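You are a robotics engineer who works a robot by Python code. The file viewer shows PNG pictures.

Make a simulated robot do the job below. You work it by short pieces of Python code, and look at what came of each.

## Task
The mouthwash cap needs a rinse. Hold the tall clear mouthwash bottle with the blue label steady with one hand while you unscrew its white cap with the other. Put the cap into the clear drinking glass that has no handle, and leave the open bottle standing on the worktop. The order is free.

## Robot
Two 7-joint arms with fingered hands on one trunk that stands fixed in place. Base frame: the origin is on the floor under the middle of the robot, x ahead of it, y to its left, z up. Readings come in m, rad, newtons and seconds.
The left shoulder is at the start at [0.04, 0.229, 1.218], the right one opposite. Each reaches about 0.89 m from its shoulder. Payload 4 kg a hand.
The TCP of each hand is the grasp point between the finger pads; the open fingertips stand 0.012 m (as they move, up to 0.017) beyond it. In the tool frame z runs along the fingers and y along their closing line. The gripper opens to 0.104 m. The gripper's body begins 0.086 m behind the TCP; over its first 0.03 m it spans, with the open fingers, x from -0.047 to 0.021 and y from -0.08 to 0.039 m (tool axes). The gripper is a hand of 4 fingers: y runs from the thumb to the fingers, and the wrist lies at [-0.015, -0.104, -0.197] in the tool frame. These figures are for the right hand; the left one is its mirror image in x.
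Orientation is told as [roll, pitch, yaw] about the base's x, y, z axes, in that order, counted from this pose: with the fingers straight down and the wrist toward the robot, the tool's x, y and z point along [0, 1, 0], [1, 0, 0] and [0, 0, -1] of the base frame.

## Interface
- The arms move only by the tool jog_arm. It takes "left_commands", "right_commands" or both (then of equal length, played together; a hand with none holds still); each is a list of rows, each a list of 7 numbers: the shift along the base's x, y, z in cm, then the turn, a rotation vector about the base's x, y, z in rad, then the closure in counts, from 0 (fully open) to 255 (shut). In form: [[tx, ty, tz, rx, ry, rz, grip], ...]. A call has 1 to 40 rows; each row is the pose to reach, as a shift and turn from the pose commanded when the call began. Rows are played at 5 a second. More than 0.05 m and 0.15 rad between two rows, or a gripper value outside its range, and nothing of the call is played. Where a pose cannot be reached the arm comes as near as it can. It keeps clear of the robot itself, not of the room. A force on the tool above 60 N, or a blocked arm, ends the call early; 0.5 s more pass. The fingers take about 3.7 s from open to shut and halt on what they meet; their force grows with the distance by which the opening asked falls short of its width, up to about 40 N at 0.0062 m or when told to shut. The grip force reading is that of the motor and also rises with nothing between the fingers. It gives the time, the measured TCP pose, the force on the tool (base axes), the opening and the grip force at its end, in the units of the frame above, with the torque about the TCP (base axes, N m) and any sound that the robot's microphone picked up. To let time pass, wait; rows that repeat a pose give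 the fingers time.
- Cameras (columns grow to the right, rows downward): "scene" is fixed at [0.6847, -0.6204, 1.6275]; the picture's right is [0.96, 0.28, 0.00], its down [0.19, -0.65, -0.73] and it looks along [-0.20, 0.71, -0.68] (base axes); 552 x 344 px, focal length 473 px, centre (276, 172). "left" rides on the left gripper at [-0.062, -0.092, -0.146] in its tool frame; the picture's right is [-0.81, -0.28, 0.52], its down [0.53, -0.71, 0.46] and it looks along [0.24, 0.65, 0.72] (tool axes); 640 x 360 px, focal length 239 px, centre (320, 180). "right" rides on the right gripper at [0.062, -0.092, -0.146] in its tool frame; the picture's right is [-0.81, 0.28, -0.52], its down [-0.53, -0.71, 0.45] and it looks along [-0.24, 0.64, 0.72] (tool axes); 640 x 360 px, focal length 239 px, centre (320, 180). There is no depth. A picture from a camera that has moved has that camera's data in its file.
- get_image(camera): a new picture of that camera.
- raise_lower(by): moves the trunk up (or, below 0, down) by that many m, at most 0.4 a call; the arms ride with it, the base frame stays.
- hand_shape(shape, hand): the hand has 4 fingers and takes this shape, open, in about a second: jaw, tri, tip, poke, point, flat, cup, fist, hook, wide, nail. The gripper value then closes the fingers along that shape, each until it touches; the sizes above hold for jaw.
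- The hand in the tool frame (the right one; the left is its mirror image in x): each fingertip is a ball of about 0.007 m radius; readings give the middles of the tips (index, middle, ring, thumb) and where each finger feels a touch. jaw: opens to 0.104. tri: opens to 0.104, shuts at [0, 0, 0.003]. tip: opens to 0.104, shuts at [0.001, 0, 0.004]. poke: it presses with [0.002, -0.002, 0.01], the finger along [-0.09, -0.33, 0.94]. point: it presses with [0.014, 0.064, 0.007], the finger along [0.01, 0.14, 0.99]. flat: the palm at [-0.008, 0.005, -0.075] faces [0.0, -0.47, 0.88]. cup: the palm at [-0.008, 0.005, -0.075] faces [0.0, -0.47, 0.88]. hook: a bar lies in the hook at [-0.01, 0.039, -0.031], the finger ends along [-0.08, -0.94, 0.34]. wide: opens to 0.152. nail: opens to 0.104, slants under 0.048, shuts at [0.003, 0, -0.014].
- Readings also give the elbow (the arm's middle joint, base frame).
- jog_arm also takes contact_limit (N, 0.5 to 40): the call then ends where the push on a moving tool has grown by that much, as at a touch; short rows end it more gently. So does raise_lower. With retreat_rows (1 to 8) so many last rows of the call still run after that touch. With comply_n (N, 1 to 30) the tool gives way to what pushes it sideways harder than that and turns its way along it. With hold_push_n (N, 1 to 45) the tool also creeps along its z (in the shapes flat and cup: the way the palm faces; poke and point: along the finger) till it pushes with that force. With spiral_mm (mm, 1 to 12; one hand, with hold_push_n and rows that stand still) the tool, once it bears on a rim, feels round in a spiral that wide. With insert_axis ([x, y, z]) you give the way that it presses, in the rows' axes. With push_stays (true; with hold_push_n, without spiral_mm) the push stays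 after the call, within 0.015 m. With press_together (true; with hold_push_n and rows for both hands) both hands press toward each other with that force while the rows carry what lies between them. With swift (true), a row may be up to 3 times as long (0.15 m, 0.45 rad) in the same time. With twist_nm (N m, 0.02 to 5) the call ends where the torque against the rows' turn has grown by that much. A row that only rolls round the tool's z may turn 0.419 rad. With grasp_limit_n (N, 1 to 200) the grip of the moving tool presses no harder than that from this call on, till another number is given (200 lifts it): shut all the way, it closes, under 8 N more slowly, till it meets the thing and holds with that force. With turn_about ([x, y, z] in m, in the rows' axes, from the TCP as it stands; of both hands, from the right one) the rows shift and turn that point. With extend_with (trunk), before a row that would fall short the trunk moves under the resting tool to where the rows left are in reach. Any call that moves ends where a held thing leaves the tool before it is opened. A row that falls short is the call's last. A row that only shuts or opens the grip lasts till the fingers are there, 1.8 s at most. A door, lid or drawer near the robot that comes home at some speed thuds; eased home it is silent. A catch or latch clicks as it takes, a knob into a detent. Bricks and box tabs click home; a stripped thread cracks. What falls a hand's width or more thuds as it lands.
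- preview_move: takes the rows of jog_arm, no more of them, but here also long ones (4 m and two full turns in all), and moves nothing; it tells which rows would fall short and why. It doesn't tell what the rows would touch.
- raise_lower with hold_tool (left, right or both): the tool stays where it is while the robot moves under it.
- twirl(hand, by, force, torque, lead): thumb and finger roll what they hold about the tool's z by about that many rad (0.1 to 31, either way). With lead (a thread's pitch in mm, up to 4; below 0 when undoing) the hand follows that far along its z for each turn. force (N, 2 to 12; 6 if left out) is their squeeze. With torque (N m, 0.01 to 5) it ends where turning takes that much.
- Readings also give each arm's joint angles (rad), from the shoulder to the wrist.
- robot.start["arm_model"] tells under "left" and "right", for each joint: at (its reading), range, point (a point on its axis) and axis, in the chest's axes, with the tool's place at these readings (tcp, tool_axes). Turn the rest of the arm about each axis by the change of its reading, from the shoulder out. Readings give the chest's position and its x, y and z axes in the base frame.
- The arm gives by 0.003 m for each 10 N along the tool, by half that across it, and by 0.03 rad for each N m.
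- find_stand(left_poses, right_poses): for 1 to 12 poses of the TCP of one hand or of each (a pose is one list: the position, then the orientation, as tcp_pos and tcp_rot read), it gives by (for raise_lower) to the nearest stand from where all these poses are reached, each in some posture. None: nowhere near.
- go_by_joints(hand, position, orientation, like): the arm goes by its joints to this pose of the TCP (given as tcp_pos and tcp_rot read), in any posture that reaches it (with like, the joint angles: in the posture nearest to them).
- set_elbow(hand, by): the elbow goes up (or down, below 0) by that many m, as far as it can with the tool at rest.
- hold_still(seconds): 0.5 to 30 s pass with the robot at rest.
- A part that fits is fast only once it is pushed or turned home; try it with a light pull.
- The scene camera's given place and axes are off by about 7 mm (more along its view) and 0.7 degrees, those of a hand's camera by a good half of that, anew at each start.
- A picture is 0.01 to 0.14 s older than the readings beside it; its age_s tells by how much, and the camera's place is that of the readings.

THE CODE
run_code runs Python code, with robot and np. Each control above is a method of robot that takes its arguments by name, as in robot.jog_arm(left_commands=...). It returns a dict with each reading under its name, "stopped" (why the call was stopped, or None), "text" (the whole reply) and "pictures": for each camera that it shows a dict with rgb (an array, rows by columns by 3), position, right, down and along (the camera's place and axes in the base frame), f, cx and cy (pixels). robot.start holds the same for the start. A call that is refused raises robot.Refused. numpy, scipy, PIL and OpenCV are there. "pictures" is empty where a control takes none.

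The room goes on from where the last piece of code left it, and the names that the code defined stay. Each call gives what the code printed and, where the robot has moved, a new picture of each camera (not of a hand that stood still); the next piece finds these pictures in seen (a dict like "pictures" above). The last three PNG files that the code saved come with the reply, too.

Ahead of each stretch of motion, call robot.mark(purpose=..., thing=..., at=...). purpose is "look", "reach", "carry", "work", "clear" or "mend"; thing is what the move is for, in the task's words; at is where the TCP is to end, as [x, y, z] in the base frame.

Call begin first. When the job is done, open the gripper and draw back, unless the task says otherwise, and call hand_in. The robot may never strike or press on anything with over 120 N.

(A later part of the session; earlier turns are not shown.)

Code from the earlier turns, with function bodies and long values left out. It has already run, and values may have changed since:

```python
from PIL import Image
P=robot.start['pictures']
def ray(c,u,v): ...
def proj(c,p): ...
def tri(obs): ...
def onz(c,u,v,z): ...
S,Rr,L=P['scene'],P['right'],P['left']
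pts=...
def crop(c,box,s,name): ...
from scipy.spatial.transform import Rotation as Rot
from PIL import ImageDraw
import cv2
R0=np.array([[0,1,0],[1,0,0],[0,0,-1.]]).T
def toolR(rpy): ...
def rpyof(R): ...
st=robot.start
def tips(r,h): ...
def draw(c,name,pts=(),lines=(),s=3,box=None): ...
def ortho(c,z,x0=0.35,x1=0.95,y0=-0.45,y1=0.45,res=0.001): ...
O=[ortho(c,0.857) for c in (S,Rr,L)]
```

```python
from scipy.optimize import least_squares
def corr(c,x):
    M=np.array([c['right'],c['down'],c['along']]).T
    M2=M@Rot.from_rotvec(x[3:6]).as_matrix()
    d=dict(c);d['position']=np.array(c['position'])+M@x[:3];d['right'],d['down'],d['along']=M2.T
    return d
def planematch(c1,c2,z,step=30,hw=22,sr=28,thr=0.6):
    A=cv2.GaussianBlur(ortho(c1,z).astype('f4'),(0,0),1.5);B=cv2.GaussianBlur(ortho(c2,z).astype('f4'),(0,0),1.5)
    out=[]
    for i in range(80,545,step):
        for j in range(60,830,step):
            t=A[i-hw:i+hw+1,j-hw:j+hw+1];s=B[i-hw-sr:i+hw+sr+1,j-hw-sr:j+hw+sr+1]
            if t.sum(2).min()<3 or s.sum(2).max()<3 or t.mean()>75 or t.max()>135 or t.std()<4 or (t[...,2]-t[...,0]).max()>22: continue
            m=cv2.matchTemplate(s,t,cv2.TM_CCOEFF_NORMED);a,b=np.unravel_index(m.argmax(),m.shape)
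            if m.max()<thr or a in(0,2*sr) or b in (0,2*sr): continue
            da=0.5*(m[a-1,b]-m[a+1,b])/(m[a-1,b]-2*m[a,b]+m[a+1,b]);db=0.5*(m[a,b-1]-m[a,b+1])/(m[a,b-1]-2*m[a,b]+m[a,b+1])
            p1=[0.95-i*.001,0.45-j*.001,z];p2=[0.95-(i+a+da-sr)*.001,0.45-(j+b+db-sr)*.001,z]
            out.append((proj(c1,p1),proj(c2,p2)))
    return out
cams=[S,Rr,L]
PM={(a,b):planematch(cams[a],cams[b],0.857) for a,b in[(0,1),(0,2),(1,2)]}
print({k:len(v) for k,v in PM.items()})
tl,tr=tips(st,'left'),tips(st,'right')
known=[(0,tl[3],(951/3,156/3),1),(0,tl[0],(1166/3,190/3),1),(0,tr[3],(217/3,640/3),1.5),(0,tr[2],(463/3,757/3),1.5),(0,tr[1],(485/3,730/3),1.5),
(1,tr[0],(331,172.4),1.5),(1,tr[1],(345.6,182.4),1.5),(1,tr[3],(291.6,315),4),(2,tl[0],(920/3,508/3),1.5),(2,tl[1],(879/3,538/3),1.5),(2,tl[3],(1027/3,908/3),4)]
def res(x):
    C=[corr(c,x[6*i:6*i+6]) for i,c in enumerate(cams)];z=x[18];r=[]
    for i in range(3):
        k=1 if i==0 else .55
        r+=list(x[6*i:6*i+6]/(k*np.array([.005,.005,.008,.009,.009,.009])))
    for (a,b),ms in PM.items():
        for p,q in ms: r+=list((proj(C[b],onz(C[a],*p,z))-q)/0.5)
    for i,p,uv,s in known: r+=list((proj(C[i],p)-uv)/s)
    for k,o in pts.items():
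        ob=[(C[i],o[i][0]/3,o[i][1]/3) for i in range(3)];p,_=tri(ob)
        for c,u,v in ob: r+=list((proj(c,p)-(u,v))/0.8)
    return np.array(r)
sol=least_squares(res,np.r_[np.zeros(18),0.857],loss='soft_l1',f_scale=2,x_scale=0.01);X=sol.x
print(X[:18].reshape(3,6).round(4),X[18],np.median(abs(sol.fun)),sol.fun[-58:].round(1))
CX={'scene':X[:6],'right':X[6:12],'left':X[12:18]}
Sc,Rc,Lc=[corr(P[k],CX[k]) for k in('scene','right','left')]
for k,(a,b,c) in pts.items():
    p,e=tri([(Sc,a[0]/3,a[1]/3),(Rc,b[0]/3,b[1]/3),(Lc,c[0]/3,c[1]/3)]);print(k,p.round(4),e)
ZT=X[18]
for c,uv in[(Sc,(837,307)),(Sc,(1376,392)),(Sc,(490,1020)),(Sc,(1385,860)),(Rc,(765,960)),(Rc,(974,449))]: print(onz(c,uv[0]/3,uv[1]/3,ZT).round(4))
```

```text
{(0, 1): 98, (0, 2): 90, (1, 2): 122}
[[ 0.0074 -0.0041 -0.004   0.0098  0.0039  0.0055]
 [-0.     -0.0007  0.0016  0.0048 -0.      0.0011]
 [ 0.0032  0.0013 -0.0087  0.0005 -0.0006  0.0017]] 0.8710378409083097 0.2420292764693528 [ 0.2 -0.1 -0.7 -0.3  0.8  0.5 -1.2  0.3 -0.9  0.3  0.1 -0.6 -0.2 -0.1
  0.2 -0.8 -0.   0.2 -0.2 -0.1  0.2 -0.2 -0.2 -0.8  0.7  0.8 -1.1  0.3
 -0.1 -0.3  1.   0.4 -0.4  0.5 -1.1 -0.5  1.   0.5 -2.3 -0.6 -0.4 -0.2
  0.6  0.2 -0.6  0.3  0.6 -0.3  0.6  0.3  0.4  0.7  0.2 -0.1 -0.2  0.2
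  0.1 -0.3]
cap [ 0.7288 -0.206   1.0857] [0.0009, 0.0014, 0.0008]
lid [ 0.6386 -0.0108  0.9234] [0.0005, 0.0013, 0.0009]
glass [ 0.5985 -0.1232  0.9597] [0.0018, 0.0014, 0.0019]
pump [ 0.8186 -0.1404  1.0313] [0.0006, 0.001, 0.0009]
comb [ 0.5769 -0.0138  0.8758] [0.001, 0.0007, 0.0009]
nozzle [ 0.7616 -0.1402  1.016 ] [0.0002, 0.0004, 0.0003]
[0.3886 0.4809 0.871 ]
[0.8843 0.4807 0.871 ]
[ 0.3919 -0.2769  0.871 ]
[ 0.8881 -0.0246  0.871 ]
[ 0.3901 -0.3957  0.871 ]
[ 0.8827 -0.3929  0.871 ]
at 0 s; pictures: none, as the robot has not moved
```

```python
def ring(cx,cy,z,a,b=None,n=2,yaw=0):
    if b is None:b=a
    t=np.linspace(0,2*np.pi,73);x=a*np.sign(np.cos(t))*abs(np.cos(t))**(2/n);y=b*np.sign(np.sin(t))*abs(np.sin(t))**(2/n)
    return np.stack([cx+x*np.cos(yaw)-y*np.sin(yaw),cy+x*np.sin(yaw)+y*np.cos(yaw),np.full_like(t,z)],-1)
bx,by=0.7288,-0.206
def model():
    return [ring(bx,by,1.0857,.019),ring(bx,by,1.050,.0195),ring(bx,by,ZT,.035,.035,4),ring(bx,by,1.01,.037,.037,4),ring(.5985,-.1232,.9597,.039),ring(.5985,-.1232,ZT,.033),ring(.8186,-.1404,ZT,.035),ring(.8186,-.1404,.96,.035)]
draw(Rc,'a.png',lines=model(),box=(150,40,380,230),s=6);draw(Lc,'b.png',lines=model(),box=(420,0,640,280),s=5);draw(Sc,'c.png',lines=model(),box=(260,210,500,344),s=7)
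print('spray nozzle',tri([(Rc,150+1062/6,40+112/6),(Lc,420+508/5,50/5)]))
print('trigger',tri([(Rc,150+1010/6,40+268/6),(Lc,420+550/5,198/5)]))
print('collar',tri([(Rc,150+1115/6,40+310/6),(Lc,420+697/5,65/5)]))
for uv in[(1258,245),(1212,352),(1100,95)]:
    o,d=ray(Rc,150+uv[0]/6,40+uv[1]/6);print(o+d*(0.825-o[0])/d[0])
for uv in[(780,590),(860,670),(950,700),(632,940),(848,1020)]: print(onz(Rc,150+uv[0]/6,40+uv[1]/6,ZT))
```

```text
spray nozzle (array([ 0.82871704, -0.2470814 ,  1.12809889]), [0.0, 0.0])
trigger (array([ 0.82583861, -0.26247756,  1.07031976]), [0.0002, 0.0002])
collar (array([ 0.82620356, -0.30317798,  1.08302916]), [0.0001, 0.0001])
[ 0.825      -0.32868877  1.13746341]
[ 0.825      -0.34143321  1.09466217]
[ 0.825      -0.25455664  1.14278581]
[ 0.81307178 -0.25854405  0.87103784]
[ 0.7987762  -0.30959298  0.87103784]
[ 0.81598933 -0.35507502  0.87103784]
[ 0.61084667 -0.28281708  0.87103784]
[ 0.6299184  -0.37385798  0.87103784]
at 0 s; pictures: a.png, b.png, c.png
```

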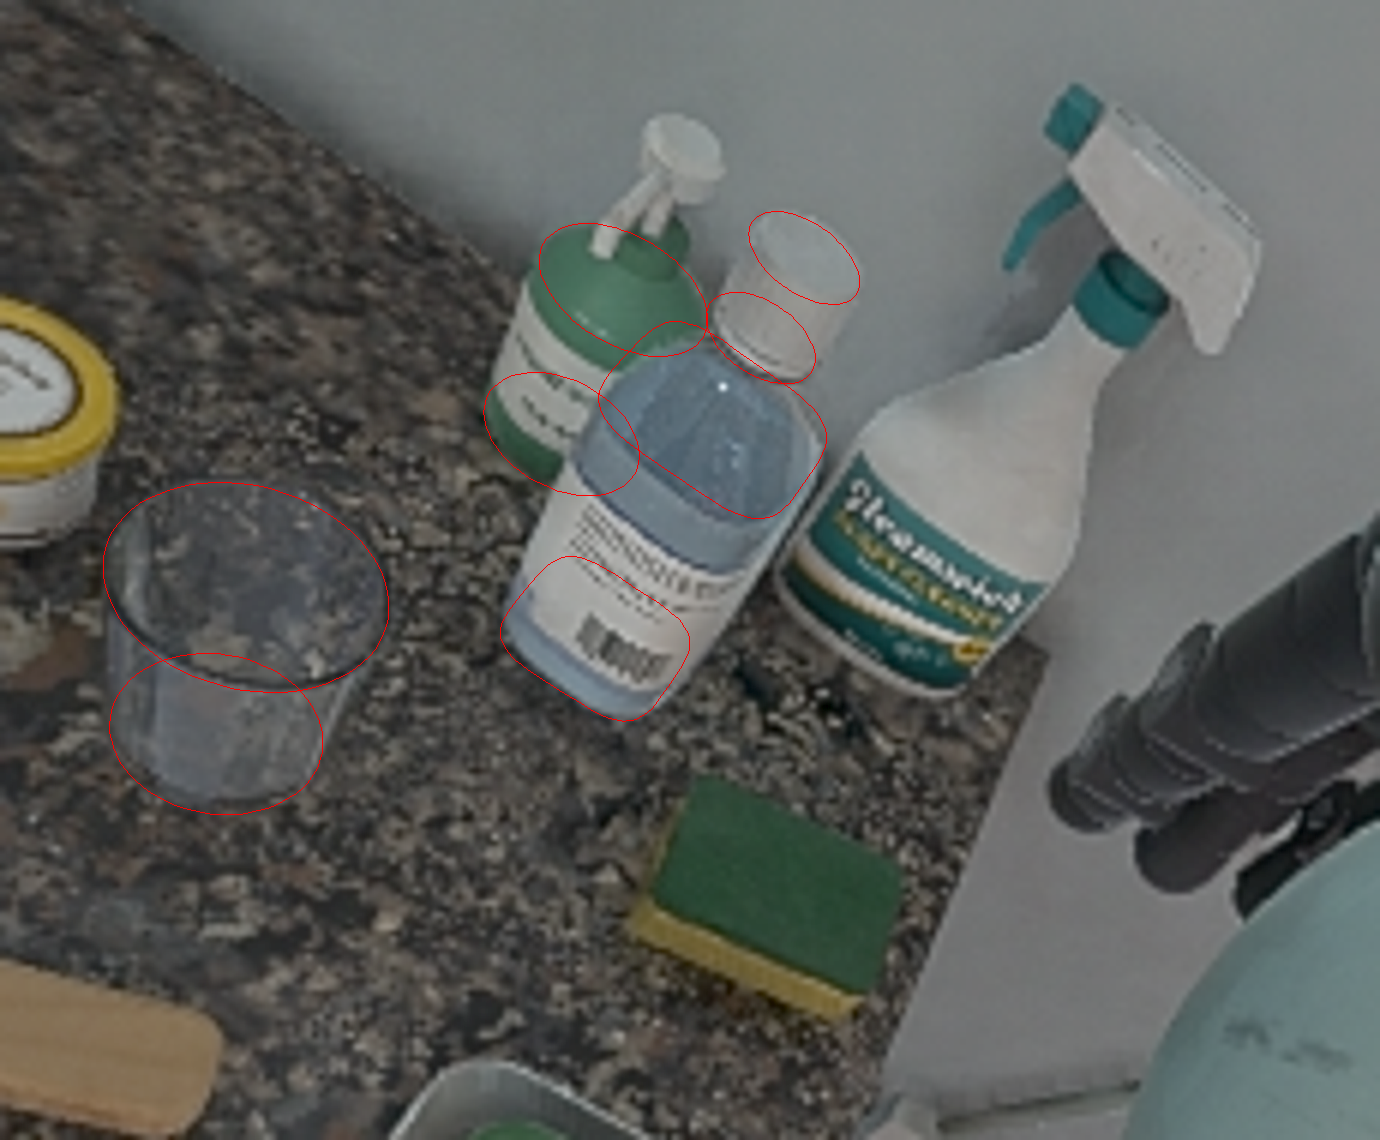

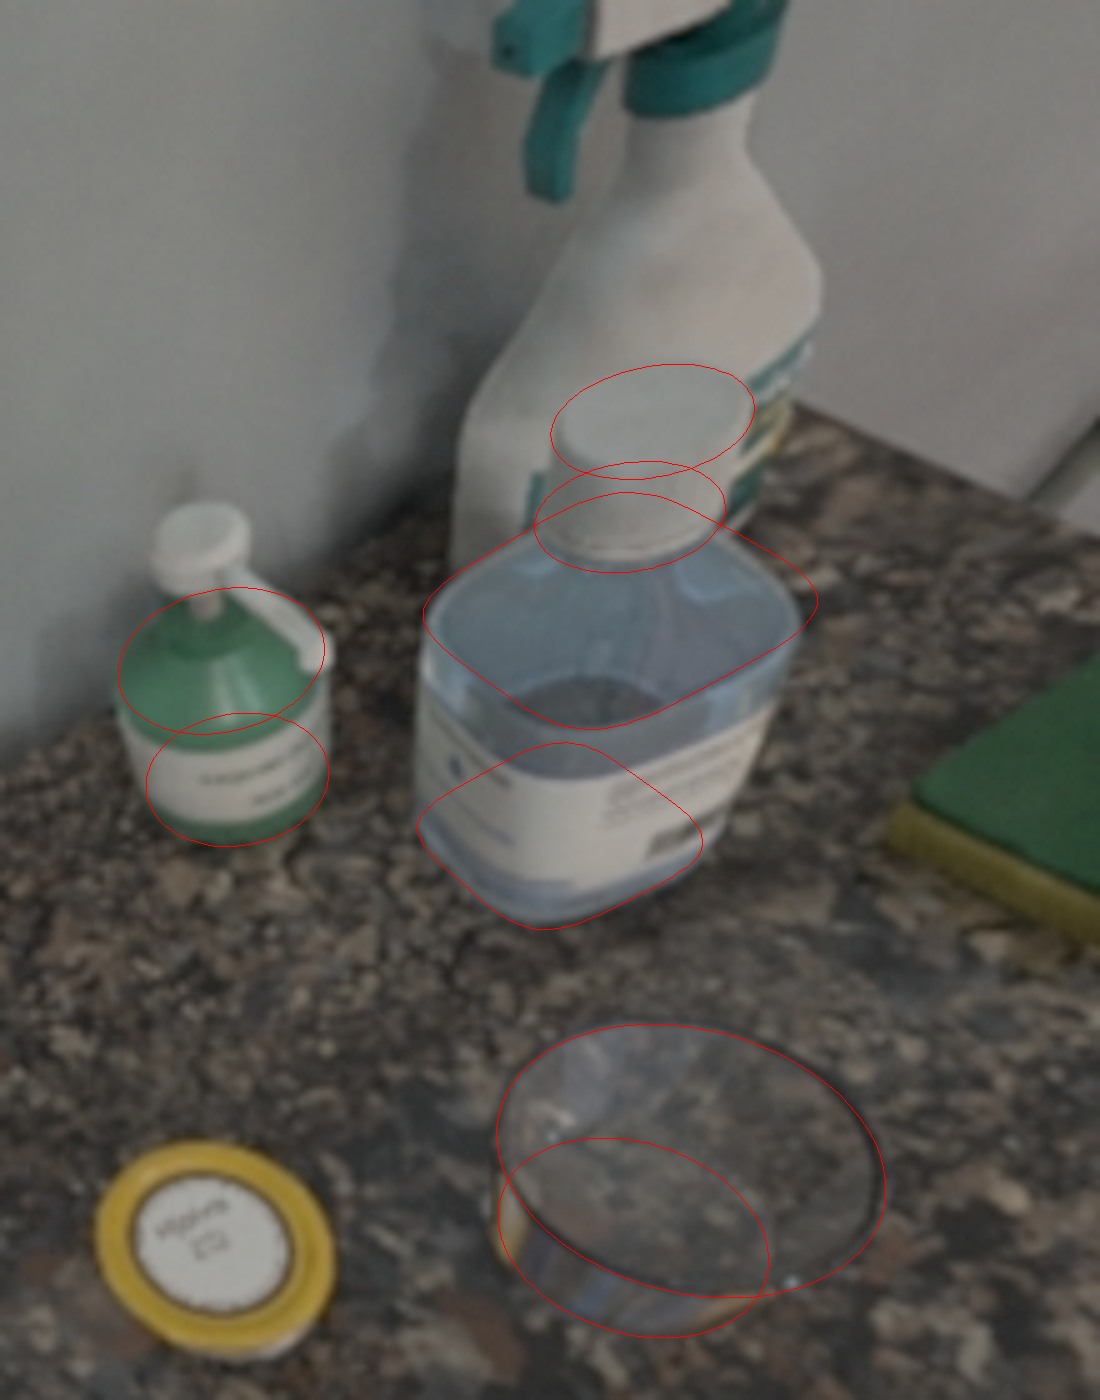

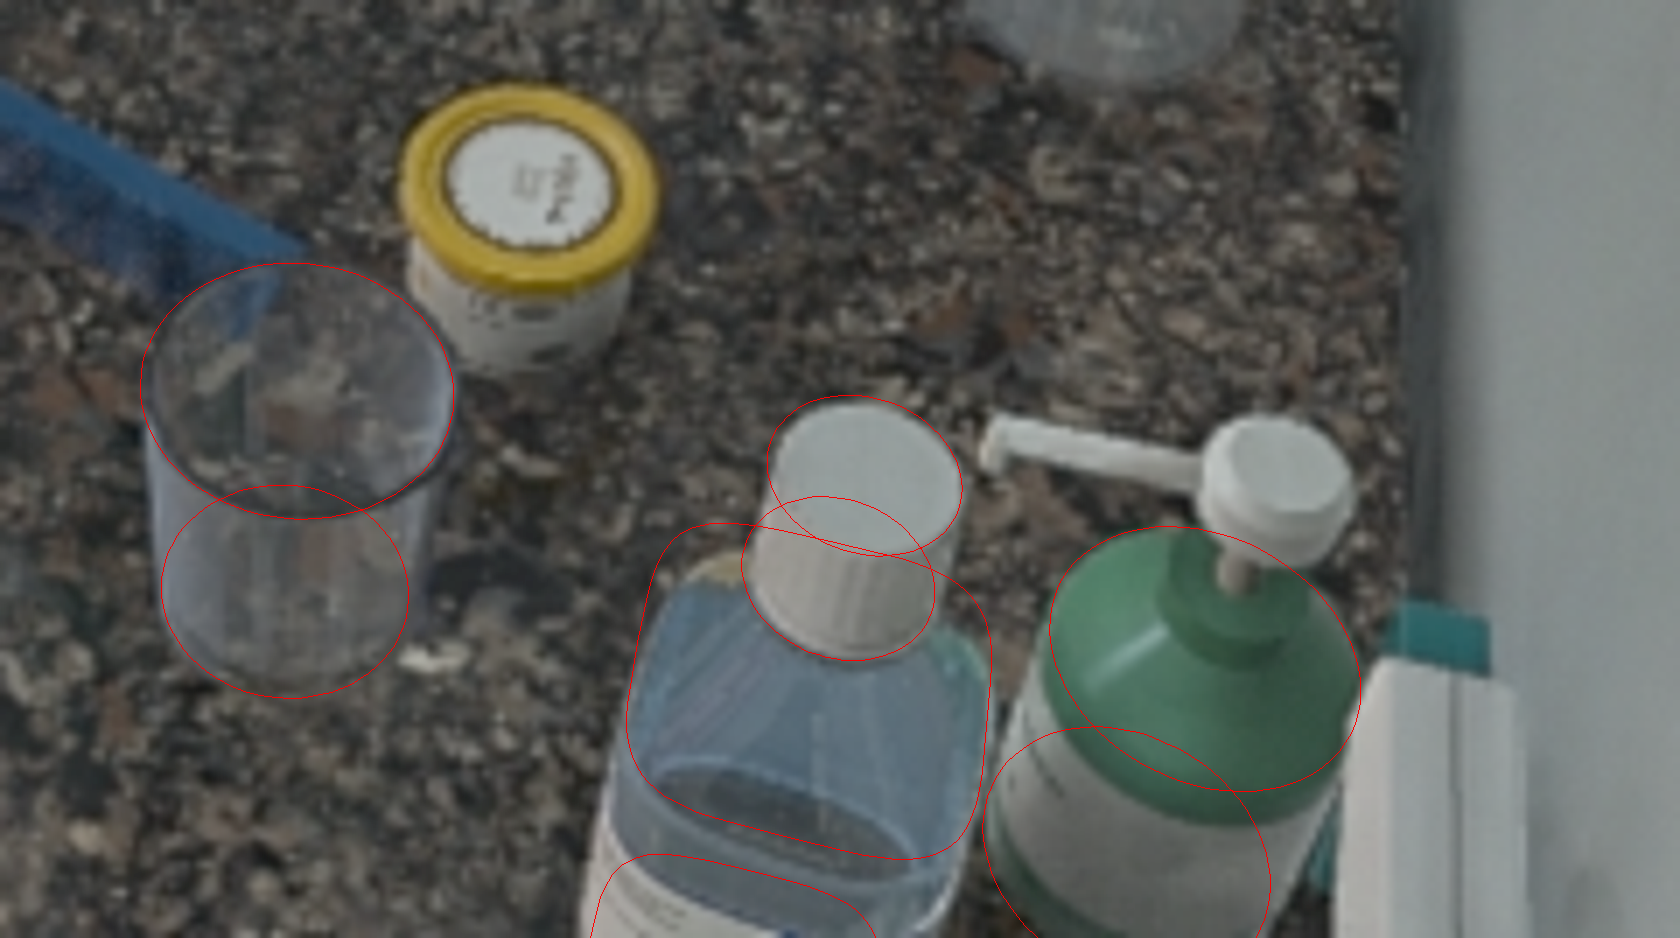

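```python
def totool(c,r,h):
    R=toolR(r[h+'_tcp_rot']);p=np.array(r[h+'_tcp_pos']);m=np.array([-1,1,1]) if h=='left' else np.ones(3)
    d=dict(c);d['position']=m*(R.T@(np.array(c['position'])-p))
    for k in('right','down','along'): d[k]=m*(R.T@np.array(c[k]))
    return d
SR,SL,HR=totool(Sc,st,'right'),totool(Sc,st,'left'),totool(Rc,st,'right')
def onx(c,u,v,x):
    o,d=ray(c,u/3,v/3);return (o+d*(x-o[0])/d[0]).round(3)
for n,c,u,v,x in[('thIP',SL,958,130,.007),('thMCP',SL,987,82,0.003),('thb',SL,1020,5,0.003),('iMCP',SL,1132,40,.015),('iPIP',SL,1146,130,.017),('iDIP',SL,1156,172,.014),('rMCP',SR,330,597,-.038),('rPIP',SR,408,695,-.04),('rDIP',SR,448,750,-.036),('mMCP',SR,380,552,-.012),('iMCP',SR,402,512,.012),('hyp',SR,130,530,-.042),('wr',SR,20,460,-.05),('cam',SR,90,178,.062)]: print(n,onx(c,u,v,x))
def seg(a,b,ra,rb,n=4): return [(np.array(a)+(np.array(b)-np.array(a))*t,ra+(rb-ra)*t) for t in np.linspace(0,1,n)]
HM=[]
HM+=seg([0,-.06,.002],[0,-.056,-.015],.008,.009)+seg([0,-.056,-.015],[.002,-.043,-.042],.009,.011)+seg([.002,-.043,-.042],[.003,-.03,-.075],.012,.018)+seg([.003,-.03,-.075],[.0,-.03,-.1],.018,.02)
for xt,xm in[(.006,.012),(-.011,-.012),(-.028,-.036)]:
    HM+=seg([xt,.059,.003],[(xt+xm)/2,.058,-.036],.009,.012)+seg([(xt+xm)/2,.058,-.036],[xm,.035,-.075],.012,.012)
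    HM+=seg([xm*.85,.03,-.08],[xm*.6-.005,-.04,-.122],.016,.022,6)
HM+=seg([-.015,-.068,-.152],[-.015,-.104,-.197],.038,.048)+seg([.062,-.097,-.152],[.03,-.097,-.165],.02,.012)
def drawsph(c,name,sph,s=3,box=None):
    ls=[]
    for p,r in sph:
        d=p-c['position'];d/=np.linalg.norm(d);a=np.cross(d,[.3,.5,.8]);a/=np.linalg.norm(a);b=np.cross(d,a);t=np.linspace(0,6.29,30)[:,None]
        if (p-c['position'])@c['along']>r+.02: ls.append(p+r*(np.cos(t)*a+np.sin(t)*b))
    draw(c,name,lines=ls,s=s,box=box)
drawsph(SR,'a.png',HM,5,(0,20,200,280));drawsph(SL,'b.png',HM,8,(280,0,430,90));drawsph(HR,'c.png',HM,2)
```

```text
thIP [ 0.007 -0.056 -0.017]
thMCP [ 0.003 -0.043 -0.044]
thb [ 0.003 -0.029 -0.087]
iMCP [ 0.015  0.03  -0.081]
iPIP [ 0.017  0.044 -0.035]
iDIP [ 0.014  0.052 -0.011]
rMCP [-0.038  0.035 -0.087]
rPIP [-0.04   0.056 -0.047]
rDIP [-0.036  0.062 -0.015]
mMCP [-0.012  0.038 -0.084]
iMCP [ 0.012  0.033 -0.08 ]
hyp [-0.042 -0.031 -0.104]
wr [-0.05  -0.052 -0.135]
cam [ 0.062 -0.099 -0.165]
at 0 s; pictures: a.png, b.png, c.png
```

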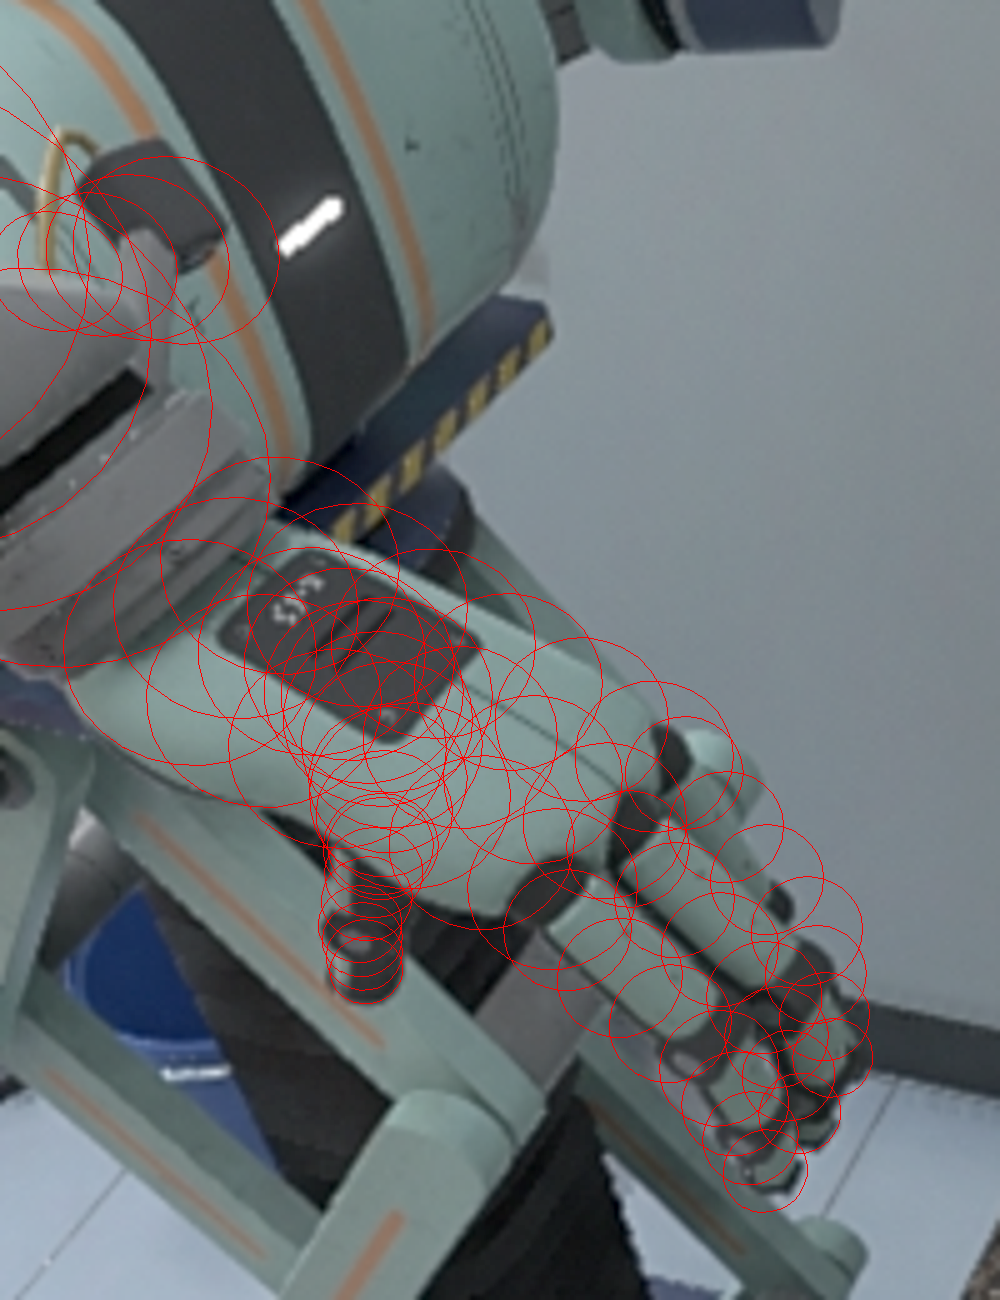

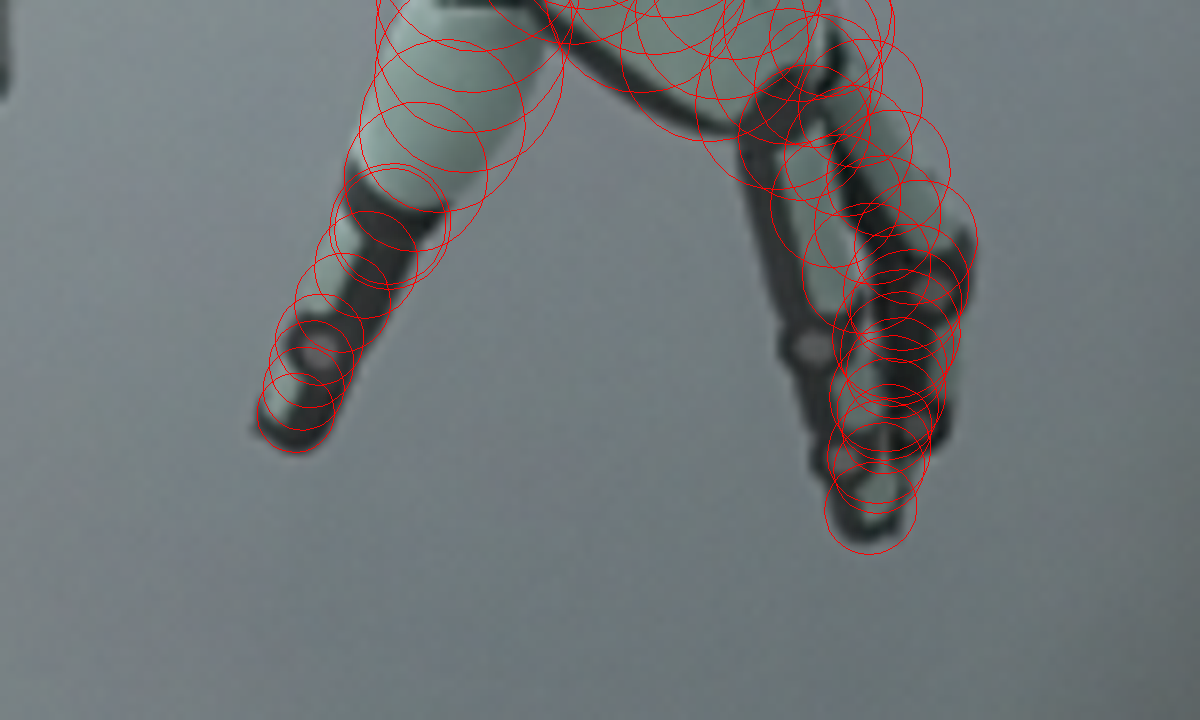

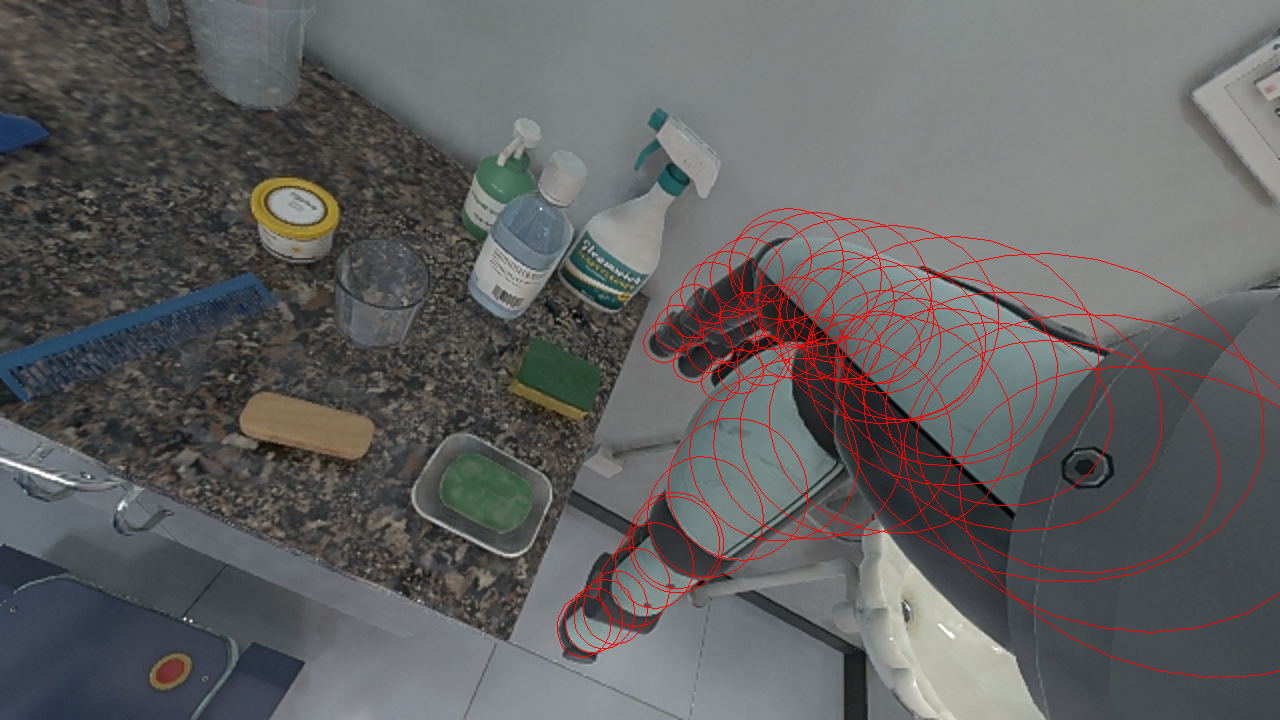

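```python
HP=np.array([p for p,r in HM]);HRad=np.array([r for p,r in HM])
def hand(h,p,R): return p+(HP*([-1,1,1] if h=='left' else [1,1,1]))@R.T
def dcyl(Q,x,y,r,z0,z1):
    a=np.hypot(Q[:,0]-x,Q[:,1]-y)-r;b=np.maximum(z0-Q[:,2],Q[:,2]-z1)
    return np.hypot(np.maximum(a,0),np.maximum(b,0))+np.minimum(np.maximum(a,b),0)
def dbox(Q,lo,hi):
    d=np.maximum(np.array(lo)-Q,Q-np.array(hi));return np.linalg.norm(np.maximum(d,0),axis=1)+np.minimum(d.max(1),0)
def clear(Q,Rad):
    o={'glass':dcyl(Q,.599,-.123,.04,.87,.961),'tub':dcyl(Q,.639,-.011,.037,.87,.925),
    'pump':np.min([dcyl(Q,.8186,-.14,.036,.87,.958),dcyl(Q,.8186,-.14,.029,.87,.97),dcyl(Q,.8186,-.14,.018,.87,1.032)],0),'noz':dbox(Q,[.756,-.146,1.004],[.82,-.135,1.03]),
    'spray':np.minimum(dbox(Q,[.797,-.36,.87],[.86,-.25,1.03]),dbox(Q,[.808,-.345,1.0],[.845,-.243,1.147])),'jug':dcyl(Q,.79,.17,.06,.87,1.03),'top':Q[:,2]-.871,'wall':.885-Q[:,0],'sponge':dbox(Q,[.61,-.38,.87],[.7,-.27,.905])}
    return {k:round(float((v-Rad).min()),3) for k,v in o.items()}
def sideR(h,yaw,pitch):
    yaw,pitch=np.radians([yaw,pitch]);z=np.array([np.cos(yaw)*np.cos(pitch),np.sin(yaw)*np.cos(pitch),-np.sin(pitch)])
    y=np.array([-np.sin(yaw),np.cos(yaw),0])*(1 if h=='left' else -1);return np.array([np.cross(y,z),y,z]).T
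def wdist(h,p,R,dz=0):
    s=1 if h=='left' else -1
    return np.linalg.norm(p+R@[.015*s,-.104,-.197]-[.04,.229*s,1.218+dz])
for b in[(.729,-.206),(.69,-.195),(.695,-.18),(.685,-.206)]:
  for yaw in(-90,-75,-60):
    for pit in(10,20):
        R=sideR('left',yaw,pit);p=np.array([*b,.977])-.013*R[:,2]
        cs=[clear(hand('left',p-t*R[:,2],R),HRad) for t in np.linspace(0,.08,9)]
        c={k:min(x[k] for x in cs) for k in cs[0]}
        print(b,yaw,pit,round(wdist('left',p,R),3),{k:v for k,v in c.items() if v<.035})
for yaw in(0,10,20,45,80):
  for pit in(10,20,30):
    R=sideR('right',yaw,pit);p=np.array([bx,by,.977])-.013*R[:,2]
    cs=[clear(hand('right',p-t*R[:,2],R),HRad) for t in np.linspace(0,.08,9)];c={k:min(x[k] for x in cs) for k in cs[0]}
    print('R',yaw,pit,{k:v for k,v in c.items() if v<.035})
AM=st['arm_model'];CP=np.array(st['chest position']);CA=np.array(st['chest axes']).T
def fk(h,q,dz=0):
    m=AM[h];T=np.eye(3);t=np.zeros(3);J=[]
    for i in range(7):
        a=np.array(m['axis'][i]);p=np.array(m['point'][i]);J.append(T@p+t)
        Ri=Rot.from_rotvec(a/np.linalg.norm(a)*(q[i]-m['at'][i])).as_matrix();t=T@(p-Ri@p)+t;T=T@Ri
    o=CP+[0,0,dz]
    return o+CA@(T@m['tcp']+t),CA@T@np.array(m['tool_axes']).T,o+np.array(J)@CA.T
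for h in('left','right'):
    p,R,J=fk(h,AM[h]['at']);print(p,rpyof(R),J.round(3))
    q=np.array(AM[h]['at'])
    for e in(.035,.2,.4,.6):
        q[3]=e;J=fk(h,q)[2];print(e,np.linalg.norm(J[5]-J[1]))
```

```text
(0.729, -0.206) -90 10 0.664 {'glass': 0.032, 'tub': 0.026, 'pump': -0.014, 'noz': -0.009}
(0.729, -0.206) -90 20 0.656 {'pump': -0.009, 'noz': -0.016}
(0.729, -0.206) -75 10 0.633 {'glass': -0.0, 'tub': 0.029, 'pump': -0.002, 'noz': -0.006}
(0.729, -0.206) -75 20 0.626 {'glass': 0.023, 'pump': -0.001, 'noz': -0.016}
(0.729, -0.206) -60 10 0.621 {'glass': -0.009, 'tub': 0.034, 'pump': 0.007, 'noz': -0.002}
(0.729, -0.206) -60 20 0.615 {'glass': 0.013, 'pump': 0.007, 'noz': -0.01}
(0.69, -0.195) -90 10 0.626 {'glass': 0.015, 'tub': 0.027, 'pump': 0.023, 'noz': -0.001}
(0.69, -0.195) -90 20 0.617 {'glass': 0.022, 'pump': 0.023, 'noz': -0.004}
(0.69, -0.195) -75 10 0.596 {'glass': -0.003, 'tub': 0.031, 'pump': 0.034, 'noz': 0.012}
(0.69, -0.195) -75 20 0.588 {'glass': 0.016, 'pump': 0.034, 'noz': 0.008}
(0.69, -0.195) -60 10 0.585 {'glass': -0.011, 'tub': 0.029, 'noz': 0.021}
(0.69, -0.195) -60 20 0.578 {'glass': 0.008, 'noz': 0.018}
(0.695, -0.18) -90 10 0.626 {'glass': 0.014, 'tub': 0.027, 'pump': 0.018, 'noz': -0.002}
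(0.695, -0.18) -90 20 0.616 {'glass': 0.018, 'pump': 0.019, 'noz': -0.009}
(0.695, -0.18) -75 10 0.594 {'glass': 0.01, 'tub': 0.028, 'pump': 0.026, 'noz': 0.008}
(0.695, -0.18) -75 20 0.586 {'glass': 0.021, 'pump': 0.027, 'noz': 0.004}
(0.695, -0.18) -60 10 0.581 {'glass': -0.009, 'tub': 0.027, 'noz': 0.015}
(0.695, -0.18) -60 20 0.575 {'glass': 0.012, 'noz': 0.013}
(0.685, -0.206) -90 10 0.626 {'glass': 0.012, 'tub': 0.027, 'pump': 0.028, 'noz': 0.002}
(0.685, -0.206) -90 20 0.617 {'glass': 0.024, 'pump': 0.029, 'noz': 0.001}
(0.685, -0.206) -75 10 0.597 {'glass': -0.009, 'tub': 0.032, 'noz': 0.017}
(0.685, -0.206) -75 20 0.589 {'glass': 0.013, 'noz': 0.014}
(0.685, -0.206) -60 10 0.587 {'glass': -0.012, 'tub': 0.031, 'noz': 0.027}
(0.685, -0.206) -60 20 0.58 {'glass': 0.008, 'noz': 0.025}
R 0 10 {'glass': -0.008}
R 0 20 {'glass': 0.015}
R 0 30 {}
R 10 10 {'glass': -0.0}
R 10 20 {'glass': 0.023}
R 10 30 {}
R 20 10 {'glass': 0.02}
R 20 20 {}
R 20 30 {}
R 45 10 {'spray': 0.024}
R 45 20 {'spray': 0.023}
R 45 30 {'spray': 0.021}
R 80 10 {'spray': 0.006}
R 80 20 {'spray': 0.005}
R 80 30 {'spray': 0.006}
[0.60518543 0.08918246 1.26346067] [ 0.00209837 -0.01400472  0.00097105] [[0.04  0.158 1.218]
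 [0.04  0.229 1.218]
 [0.139 0.26  1.222]
 [0.375 0.31  1.253]
 [0.433 0.252 1.318]
 [0.498 0.104 1.459]
 [0.532 0.104 1.416]]
0.035 0.6609012960647622
0.2 0.6627214766980899
0.4 0.6588965995332207
0.6 0.6485011779845167
[ 0.39645322 -0.31387592  1.22387426] [-0.00010108 -0.01290121  0.00070124] [[ 0.04  -0.158  1.218]
 [ 0.04  -0.229  1.218]
 [ 0.025 -0.309  1.282]
 [ 0.018 -0.491  1.442]
 [ 0.115 -0.45   1.449]
 [ 0.289 -0.329  1.42 ]
 [ 0.323 -0.329  1.376]]
0.035 0.6609343672719143
0.2 0.6627500091812182
0.4 0.6589192639072327
0.6 0.6485176300611181
at 0 s; pictures: none, as the robot has not moved
```

```python
HM=[]
HM+=seg([0,-.06,.002],[0,-.056,-.015],.008,.009)+seg([0,-.056,-.015],[.002,-.043,-.042],.009,.011)+seg([.002,-.043,-.042],[.003,-.03,-.075],.012,.017)+seg([.003,-.03,-.075],[.0,-.03,-.1],.017,.02)
for xt,xm,yp in[(.006,.012,.046),(-.011,-.012,.061),(-.028,-.036,.058)]:
    HM+=seg([xt,.059,.003],[(xt+xm)/2,yp,-.038],.009,.011)+seg([(xt+xm)/2,yp,-.038],[xm,.032,-.078],.011,.012)
    HM+=seg([xm*.85-.002,.027,-.08],[xm*.6-.005,-.04,-.122],.015,.022,6)
HM+=seg([-.015,-.068,-.152],[-.015,-.104,-.197],.038,.048)+seg([.062,-.099,-.16],[.03,-.097,-.165],.024,.012)
HP=np.array([p for p,r in HM]);HRad=np.array([r for p,r in HM])
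out=[]
for a in(140,150,160,170,180,190,200):
  b=np.array([bx,by])+.043*np.array([np.cos(np.radians(a)),np.sin(np.radians(a))])
  for yaw in(-80,-75,-70,-66):
    for pit in(10,15,20,25,30,35):
      for z in(.96,.968,.976):
        R=sideR('left',yaw,pit);p=np.array([*b,z])-.013*R[:,2]
        cs=[clear(hand('left',p-t*R[:,2],R),HRad) for t in np.linspace(0,.1,11)]
        c={k:min(x[k] for x in cs) for k in cs[0]};out.append((min(c.values()),a,b.round(3),yaw,pit,z,{k:v for k,v in c.items() if v<.04}))
for pit in(15,20,25,30):
    for o in sorted([o for o in out if o[4]==pit],key=lambda o:-o[0])[:4]:print(o)
cmd={h:[np.array(st[h+'_tcp_pos']),toolR(st[h+'_tcp_rot']),0] for h in('left','right')}
def row(h,p,R,g):
    p0,R_,_=cmd[h];return [*((np.array(p)-p0)*100).tolist(),*Rot.from_matrix(R@R_.T).as_rotvec().tolist(),int(round(g))]
def topR(yaw): return toolR([0,0,np.radians(yaw)])
B2=np.array([.688,-.195])
W=[([bx,by,1.14],-55),([bx,by,1.074],-55),([*B2,1.074],-33),([*B2,1.074],30),([*B2,1.074],80),([*B2,1.074],90),([*B2,1.074],100),([*B2,1.074],0),([*B2,1.074],-70),([*B2,1.074],-80),([*B2,1.074],-90),([*B2,1.074],0),([.6,-.123,1.1],0),([.6,-.123,.95],0)]
print(robot.preview_move(right_commands=[row('right',p,topR(y),100) for p,y in W])['text'])
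R=sideR('left',-68,25);p=np.array([*B2,.97])-.013*R[:,2]
print(robot.preview_move(left_commands=[row('left',p-.13*R[:,2],R,0),row('left',p,R,0)])['text'])
```

```text
(0.011, 150, array([ 0.692, -0.184]), -75, 15, 0.976, {'glass': 0.012, 'tub': 0.039, 'pump': 0.031, 'noz': 0.011})
(0.011, 160, array([ 0.688, -0.191]), -80, 15, 0.976, {'glass': 0.013, 'pump': 0.033, 'noz': 0.011})
(0.01, 140, array([ 0.696, -0.178]), -75, 15, 0.968, {'glass': 0.01, 'tub': 0.03, 'pump': 0.025, 'noz': 0.016})
(0.01, 140, array([ 0.696, -0.178]), -70, 15, 0.976, {'glass': 0.01, 'tub': 0.037, 'pump': 0.028, 'noz': 0.011})
(0.014, 150, array([ 0.692, -0.184]), -75, 20, 0.968, {'glass': 0.014, 'pump': 0.03, 'noz': 0.015})
(0.013, 140, array([ 0.696, -0.178]), -75, 20, 0.968, {'glass': 0.013, 'pump': 0.025, 'noz': 0.013})
(0.013, 140, array([ 0.696, -0.178]), -70, 20, 0.968, {'glass': 0.013, 'pump': 0.027, 'noz': 0.015})
(0.013, 150, array([ 0.692, -0.184]), -70, 20, 0.976, {'glass': 0.015, 'pump': 0.033, 'noz': 0.013})
(0.019, 180, array([ 0.686, -0.206]), -70, 25, 0.976, {'glass': 0.019, 'noz': 0.019})
(0.018, 170, array([ 0.686, -0.199]), -66, 25, 0.976, {'glass': 0.018, 'noz': 0.019})
(0.018, 190, array([ 0.686, -0.213]), -70, 25, 0.976, {'glass': 0.018, 'noz': 0.021})
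(0.018, 200, array([ 0.688, -0.221]), -70, 25, 0.976, {'glass': 0.018, 'noz': 0.021})
(0.024, 200, array([ 0.688, -0.221]), -66, 30, 0.976, {'glass': 0.026, 'noz': 0.024})
(0.023, 190, array([ 0.686, -0.213]), -66, 30, 0.976, {'glass': 0.026, 'noz': 0.023})
(0.021, 180, array([ 0.686, -0.206]), -66, 30, 0.976, {'glass': 0.026, 'noz': 0.021})
(0.02, 180, array([ 0.686, -0.206]), -70, 30, 0.968, {'glass': 0.02, 'noz': 0.02})
right hand would fall short: row 1, 2, 3, 4, 5, 6, 7, 8, 9, 10, 11, 12, 14 (row 1: joint 1, 2 at its end (1 is at the shoulder); short by 0.091 m and 0.262 rad; another posture of the arm reaches the last pose; with extend_with the robot looks for a place from which the rows are in reach)
right fingertips at the last pose, as now bent (base frame): [[0.656, -0.117, 0.947], [0.657, -0.134, 0.946], [0.657, -0.151, 0.95], [0.539, -0.123, 0.948]]
every row is in reach
left fingertips at the last pose, as now bent (base frame): [[0.737, -0.167, 0.979], [0.736, -0.161, 0.963], [0.733, -0.15, 0.95], [0.628, -0.208, 0.974]]
at 0 s; pictures: scene
```

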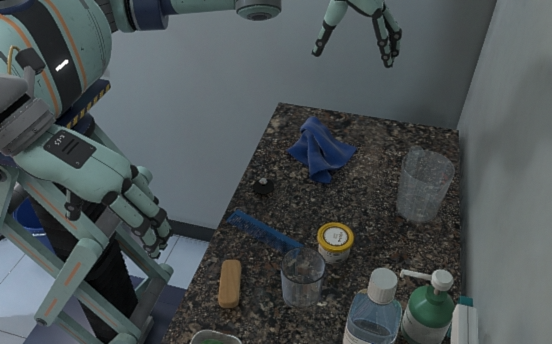

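```python
def fk2(h,q):
    p,R,J=fk(h,q);f=lambda x:CP+(x-[0,0,CP[2]])@CA.T
    return f(p),CA@R,f(J)
for h in('left','right'):
    p,R,J=fk2(h,AM[h]['at']);print(p.round(4),rpyof(R).round(4),J[3].round(4),st[h+'_elbow'])
def ik(h,p,R,q0,w=0.002,F=fk):
    lo,hi=np.array(AM[h]['range']).T
    def f(q):
        a,b,_=F(h,q);return np.r_[a-p,0.3*Rot.from_matrix(b@R.T).as_rotvec(),w*(q-q0)]
    s=least_squares(f,np.clip(q0,lo+1e-3,hi-1e-3),bounds=(lo,hi));return s.x,np.linalg.norm(s.fun[:6])
qs=np.array(AM['right']['at']);rng=np.random.default_rng(0);lo,hi=np.array(AM['right']['range']).T
tp=np.array([.70,-.215,1.17])
sols=[]
for i in range(40):
    q,e=ik('right',tp,topR(-45),rng.uniform(lo,hi))
    if e<1e-3: sols.append(q)
for q in sorted(sols,key=lambda q:np.linalg.norm(q-qs)): print(q.round(2),fk('right',q)[2][3].round(2),round(np.linalg.norm(q-qs),2))
for y in(-70,-60,-50):print(y,robot.find_stand(right_poses=[[bx,by,1.074,0,0,np.radians(y)]])['text'])
for y in(-110,-100,-90,-80,70,80,90,100):print(y,robot.find_stand(right_poses=[[.686,-.21,1.074,0,0,np.radians(y)]])['text'])
```

```text
[0.6226 0.0889 1.2553] [ 0.0021 -0.0005  0.0008] [0.3921 0.3099 1.2477] [0.3733, 0.3115, 1.2546]
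[ 0.4132 -0.3142  1.2185] [-0.0001  0.0006  0.0005] [ 0.0381 -0.4916  1.442 ] [0.02, -0.4918, 1.4415]
[ 1.56  0.3  -1.    1.07 -2.56  1.89 -1.95] [ 0.38 -0.31  1.23] 3.34
[ 1.69  0.36 -1.3   1.07 -2.28  1.79 -1.83] [ 0.37 -0.32  1.27] 3.37
[ 1.94  0.37 -1.81  1.07 -1.86  1.57 -1.71] [ 0.35 -0.33  1.33] 3.61
[ 2.01  0.35 -1.95  1.07 -1.75  1.5  -1.69] [ 0.35 -0.32  1.35] 3.7
[ 2.01  0.35 -1.95  1.07 -1.75  1.5  -1.69] [ 0.35 -0.32  1.35] 3.7
[ 2.19  0.22 -2.4   1.07 -1.36  1.26 -1.7 ] [ 0.33 -0.29  1.4 ] 4.06
[ 1.38 -0.4   0.49  1.07  2.07  1.68 -2.74] [ 0.36 -0.11  1.18] 4.66
[ 1.33 -0.29  0.26  1.07  2.29  1.79 -2.66] [ 0.37 -0.14  1.17] 4.75
[ 1.31 -0.1  -0.09  1.07 -0.47 -1.92  0.65] [ 0.38 -0.19  1.16] 5.09
[ 1.34  0.03 -0.33  1.07 -0.18 -1.97  0.8 ] [ 0.38 -0.23  1.17] 5.22
[ 1.35  0.05 -0.36  1.07 -0.14 -1.97  0.82] [ 0.38 -0.24  1.17] 5.24
[ 1.64  0.35 -1.19  1.07  0.76 -1.83  1.27] [ 0.37 -0.32  1.25] 5.79
[ 1.81  0.38 -1.54  1.07  1.06 -1.69  1.38] [ 0.36 -0.33  1.3 ] 6.03
[ 1.97  0.36 -1.88  1.07  1.33 -1.54  1.44] [ 0.35 -0.32  1.34] 6.27
[ 2.08  0.31 -2.12  1.07  1.53 -1.41  1.46] [ 0.34 -0.31  1.37] 6.44
[ 2.25  0.15 -2.57  1.07  1.94 -1.17  1.42] [ 0.32 -0.27  1.41] 6.79
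-70 by: None
-60 by: None
-50 by: 0.0
-110 by: None
-100 by: None
-90 by: None
-80 by: 0.0
70 by: None
80 by: None
90 by: None
100 by: None
at 0 s; pictures: scene
```

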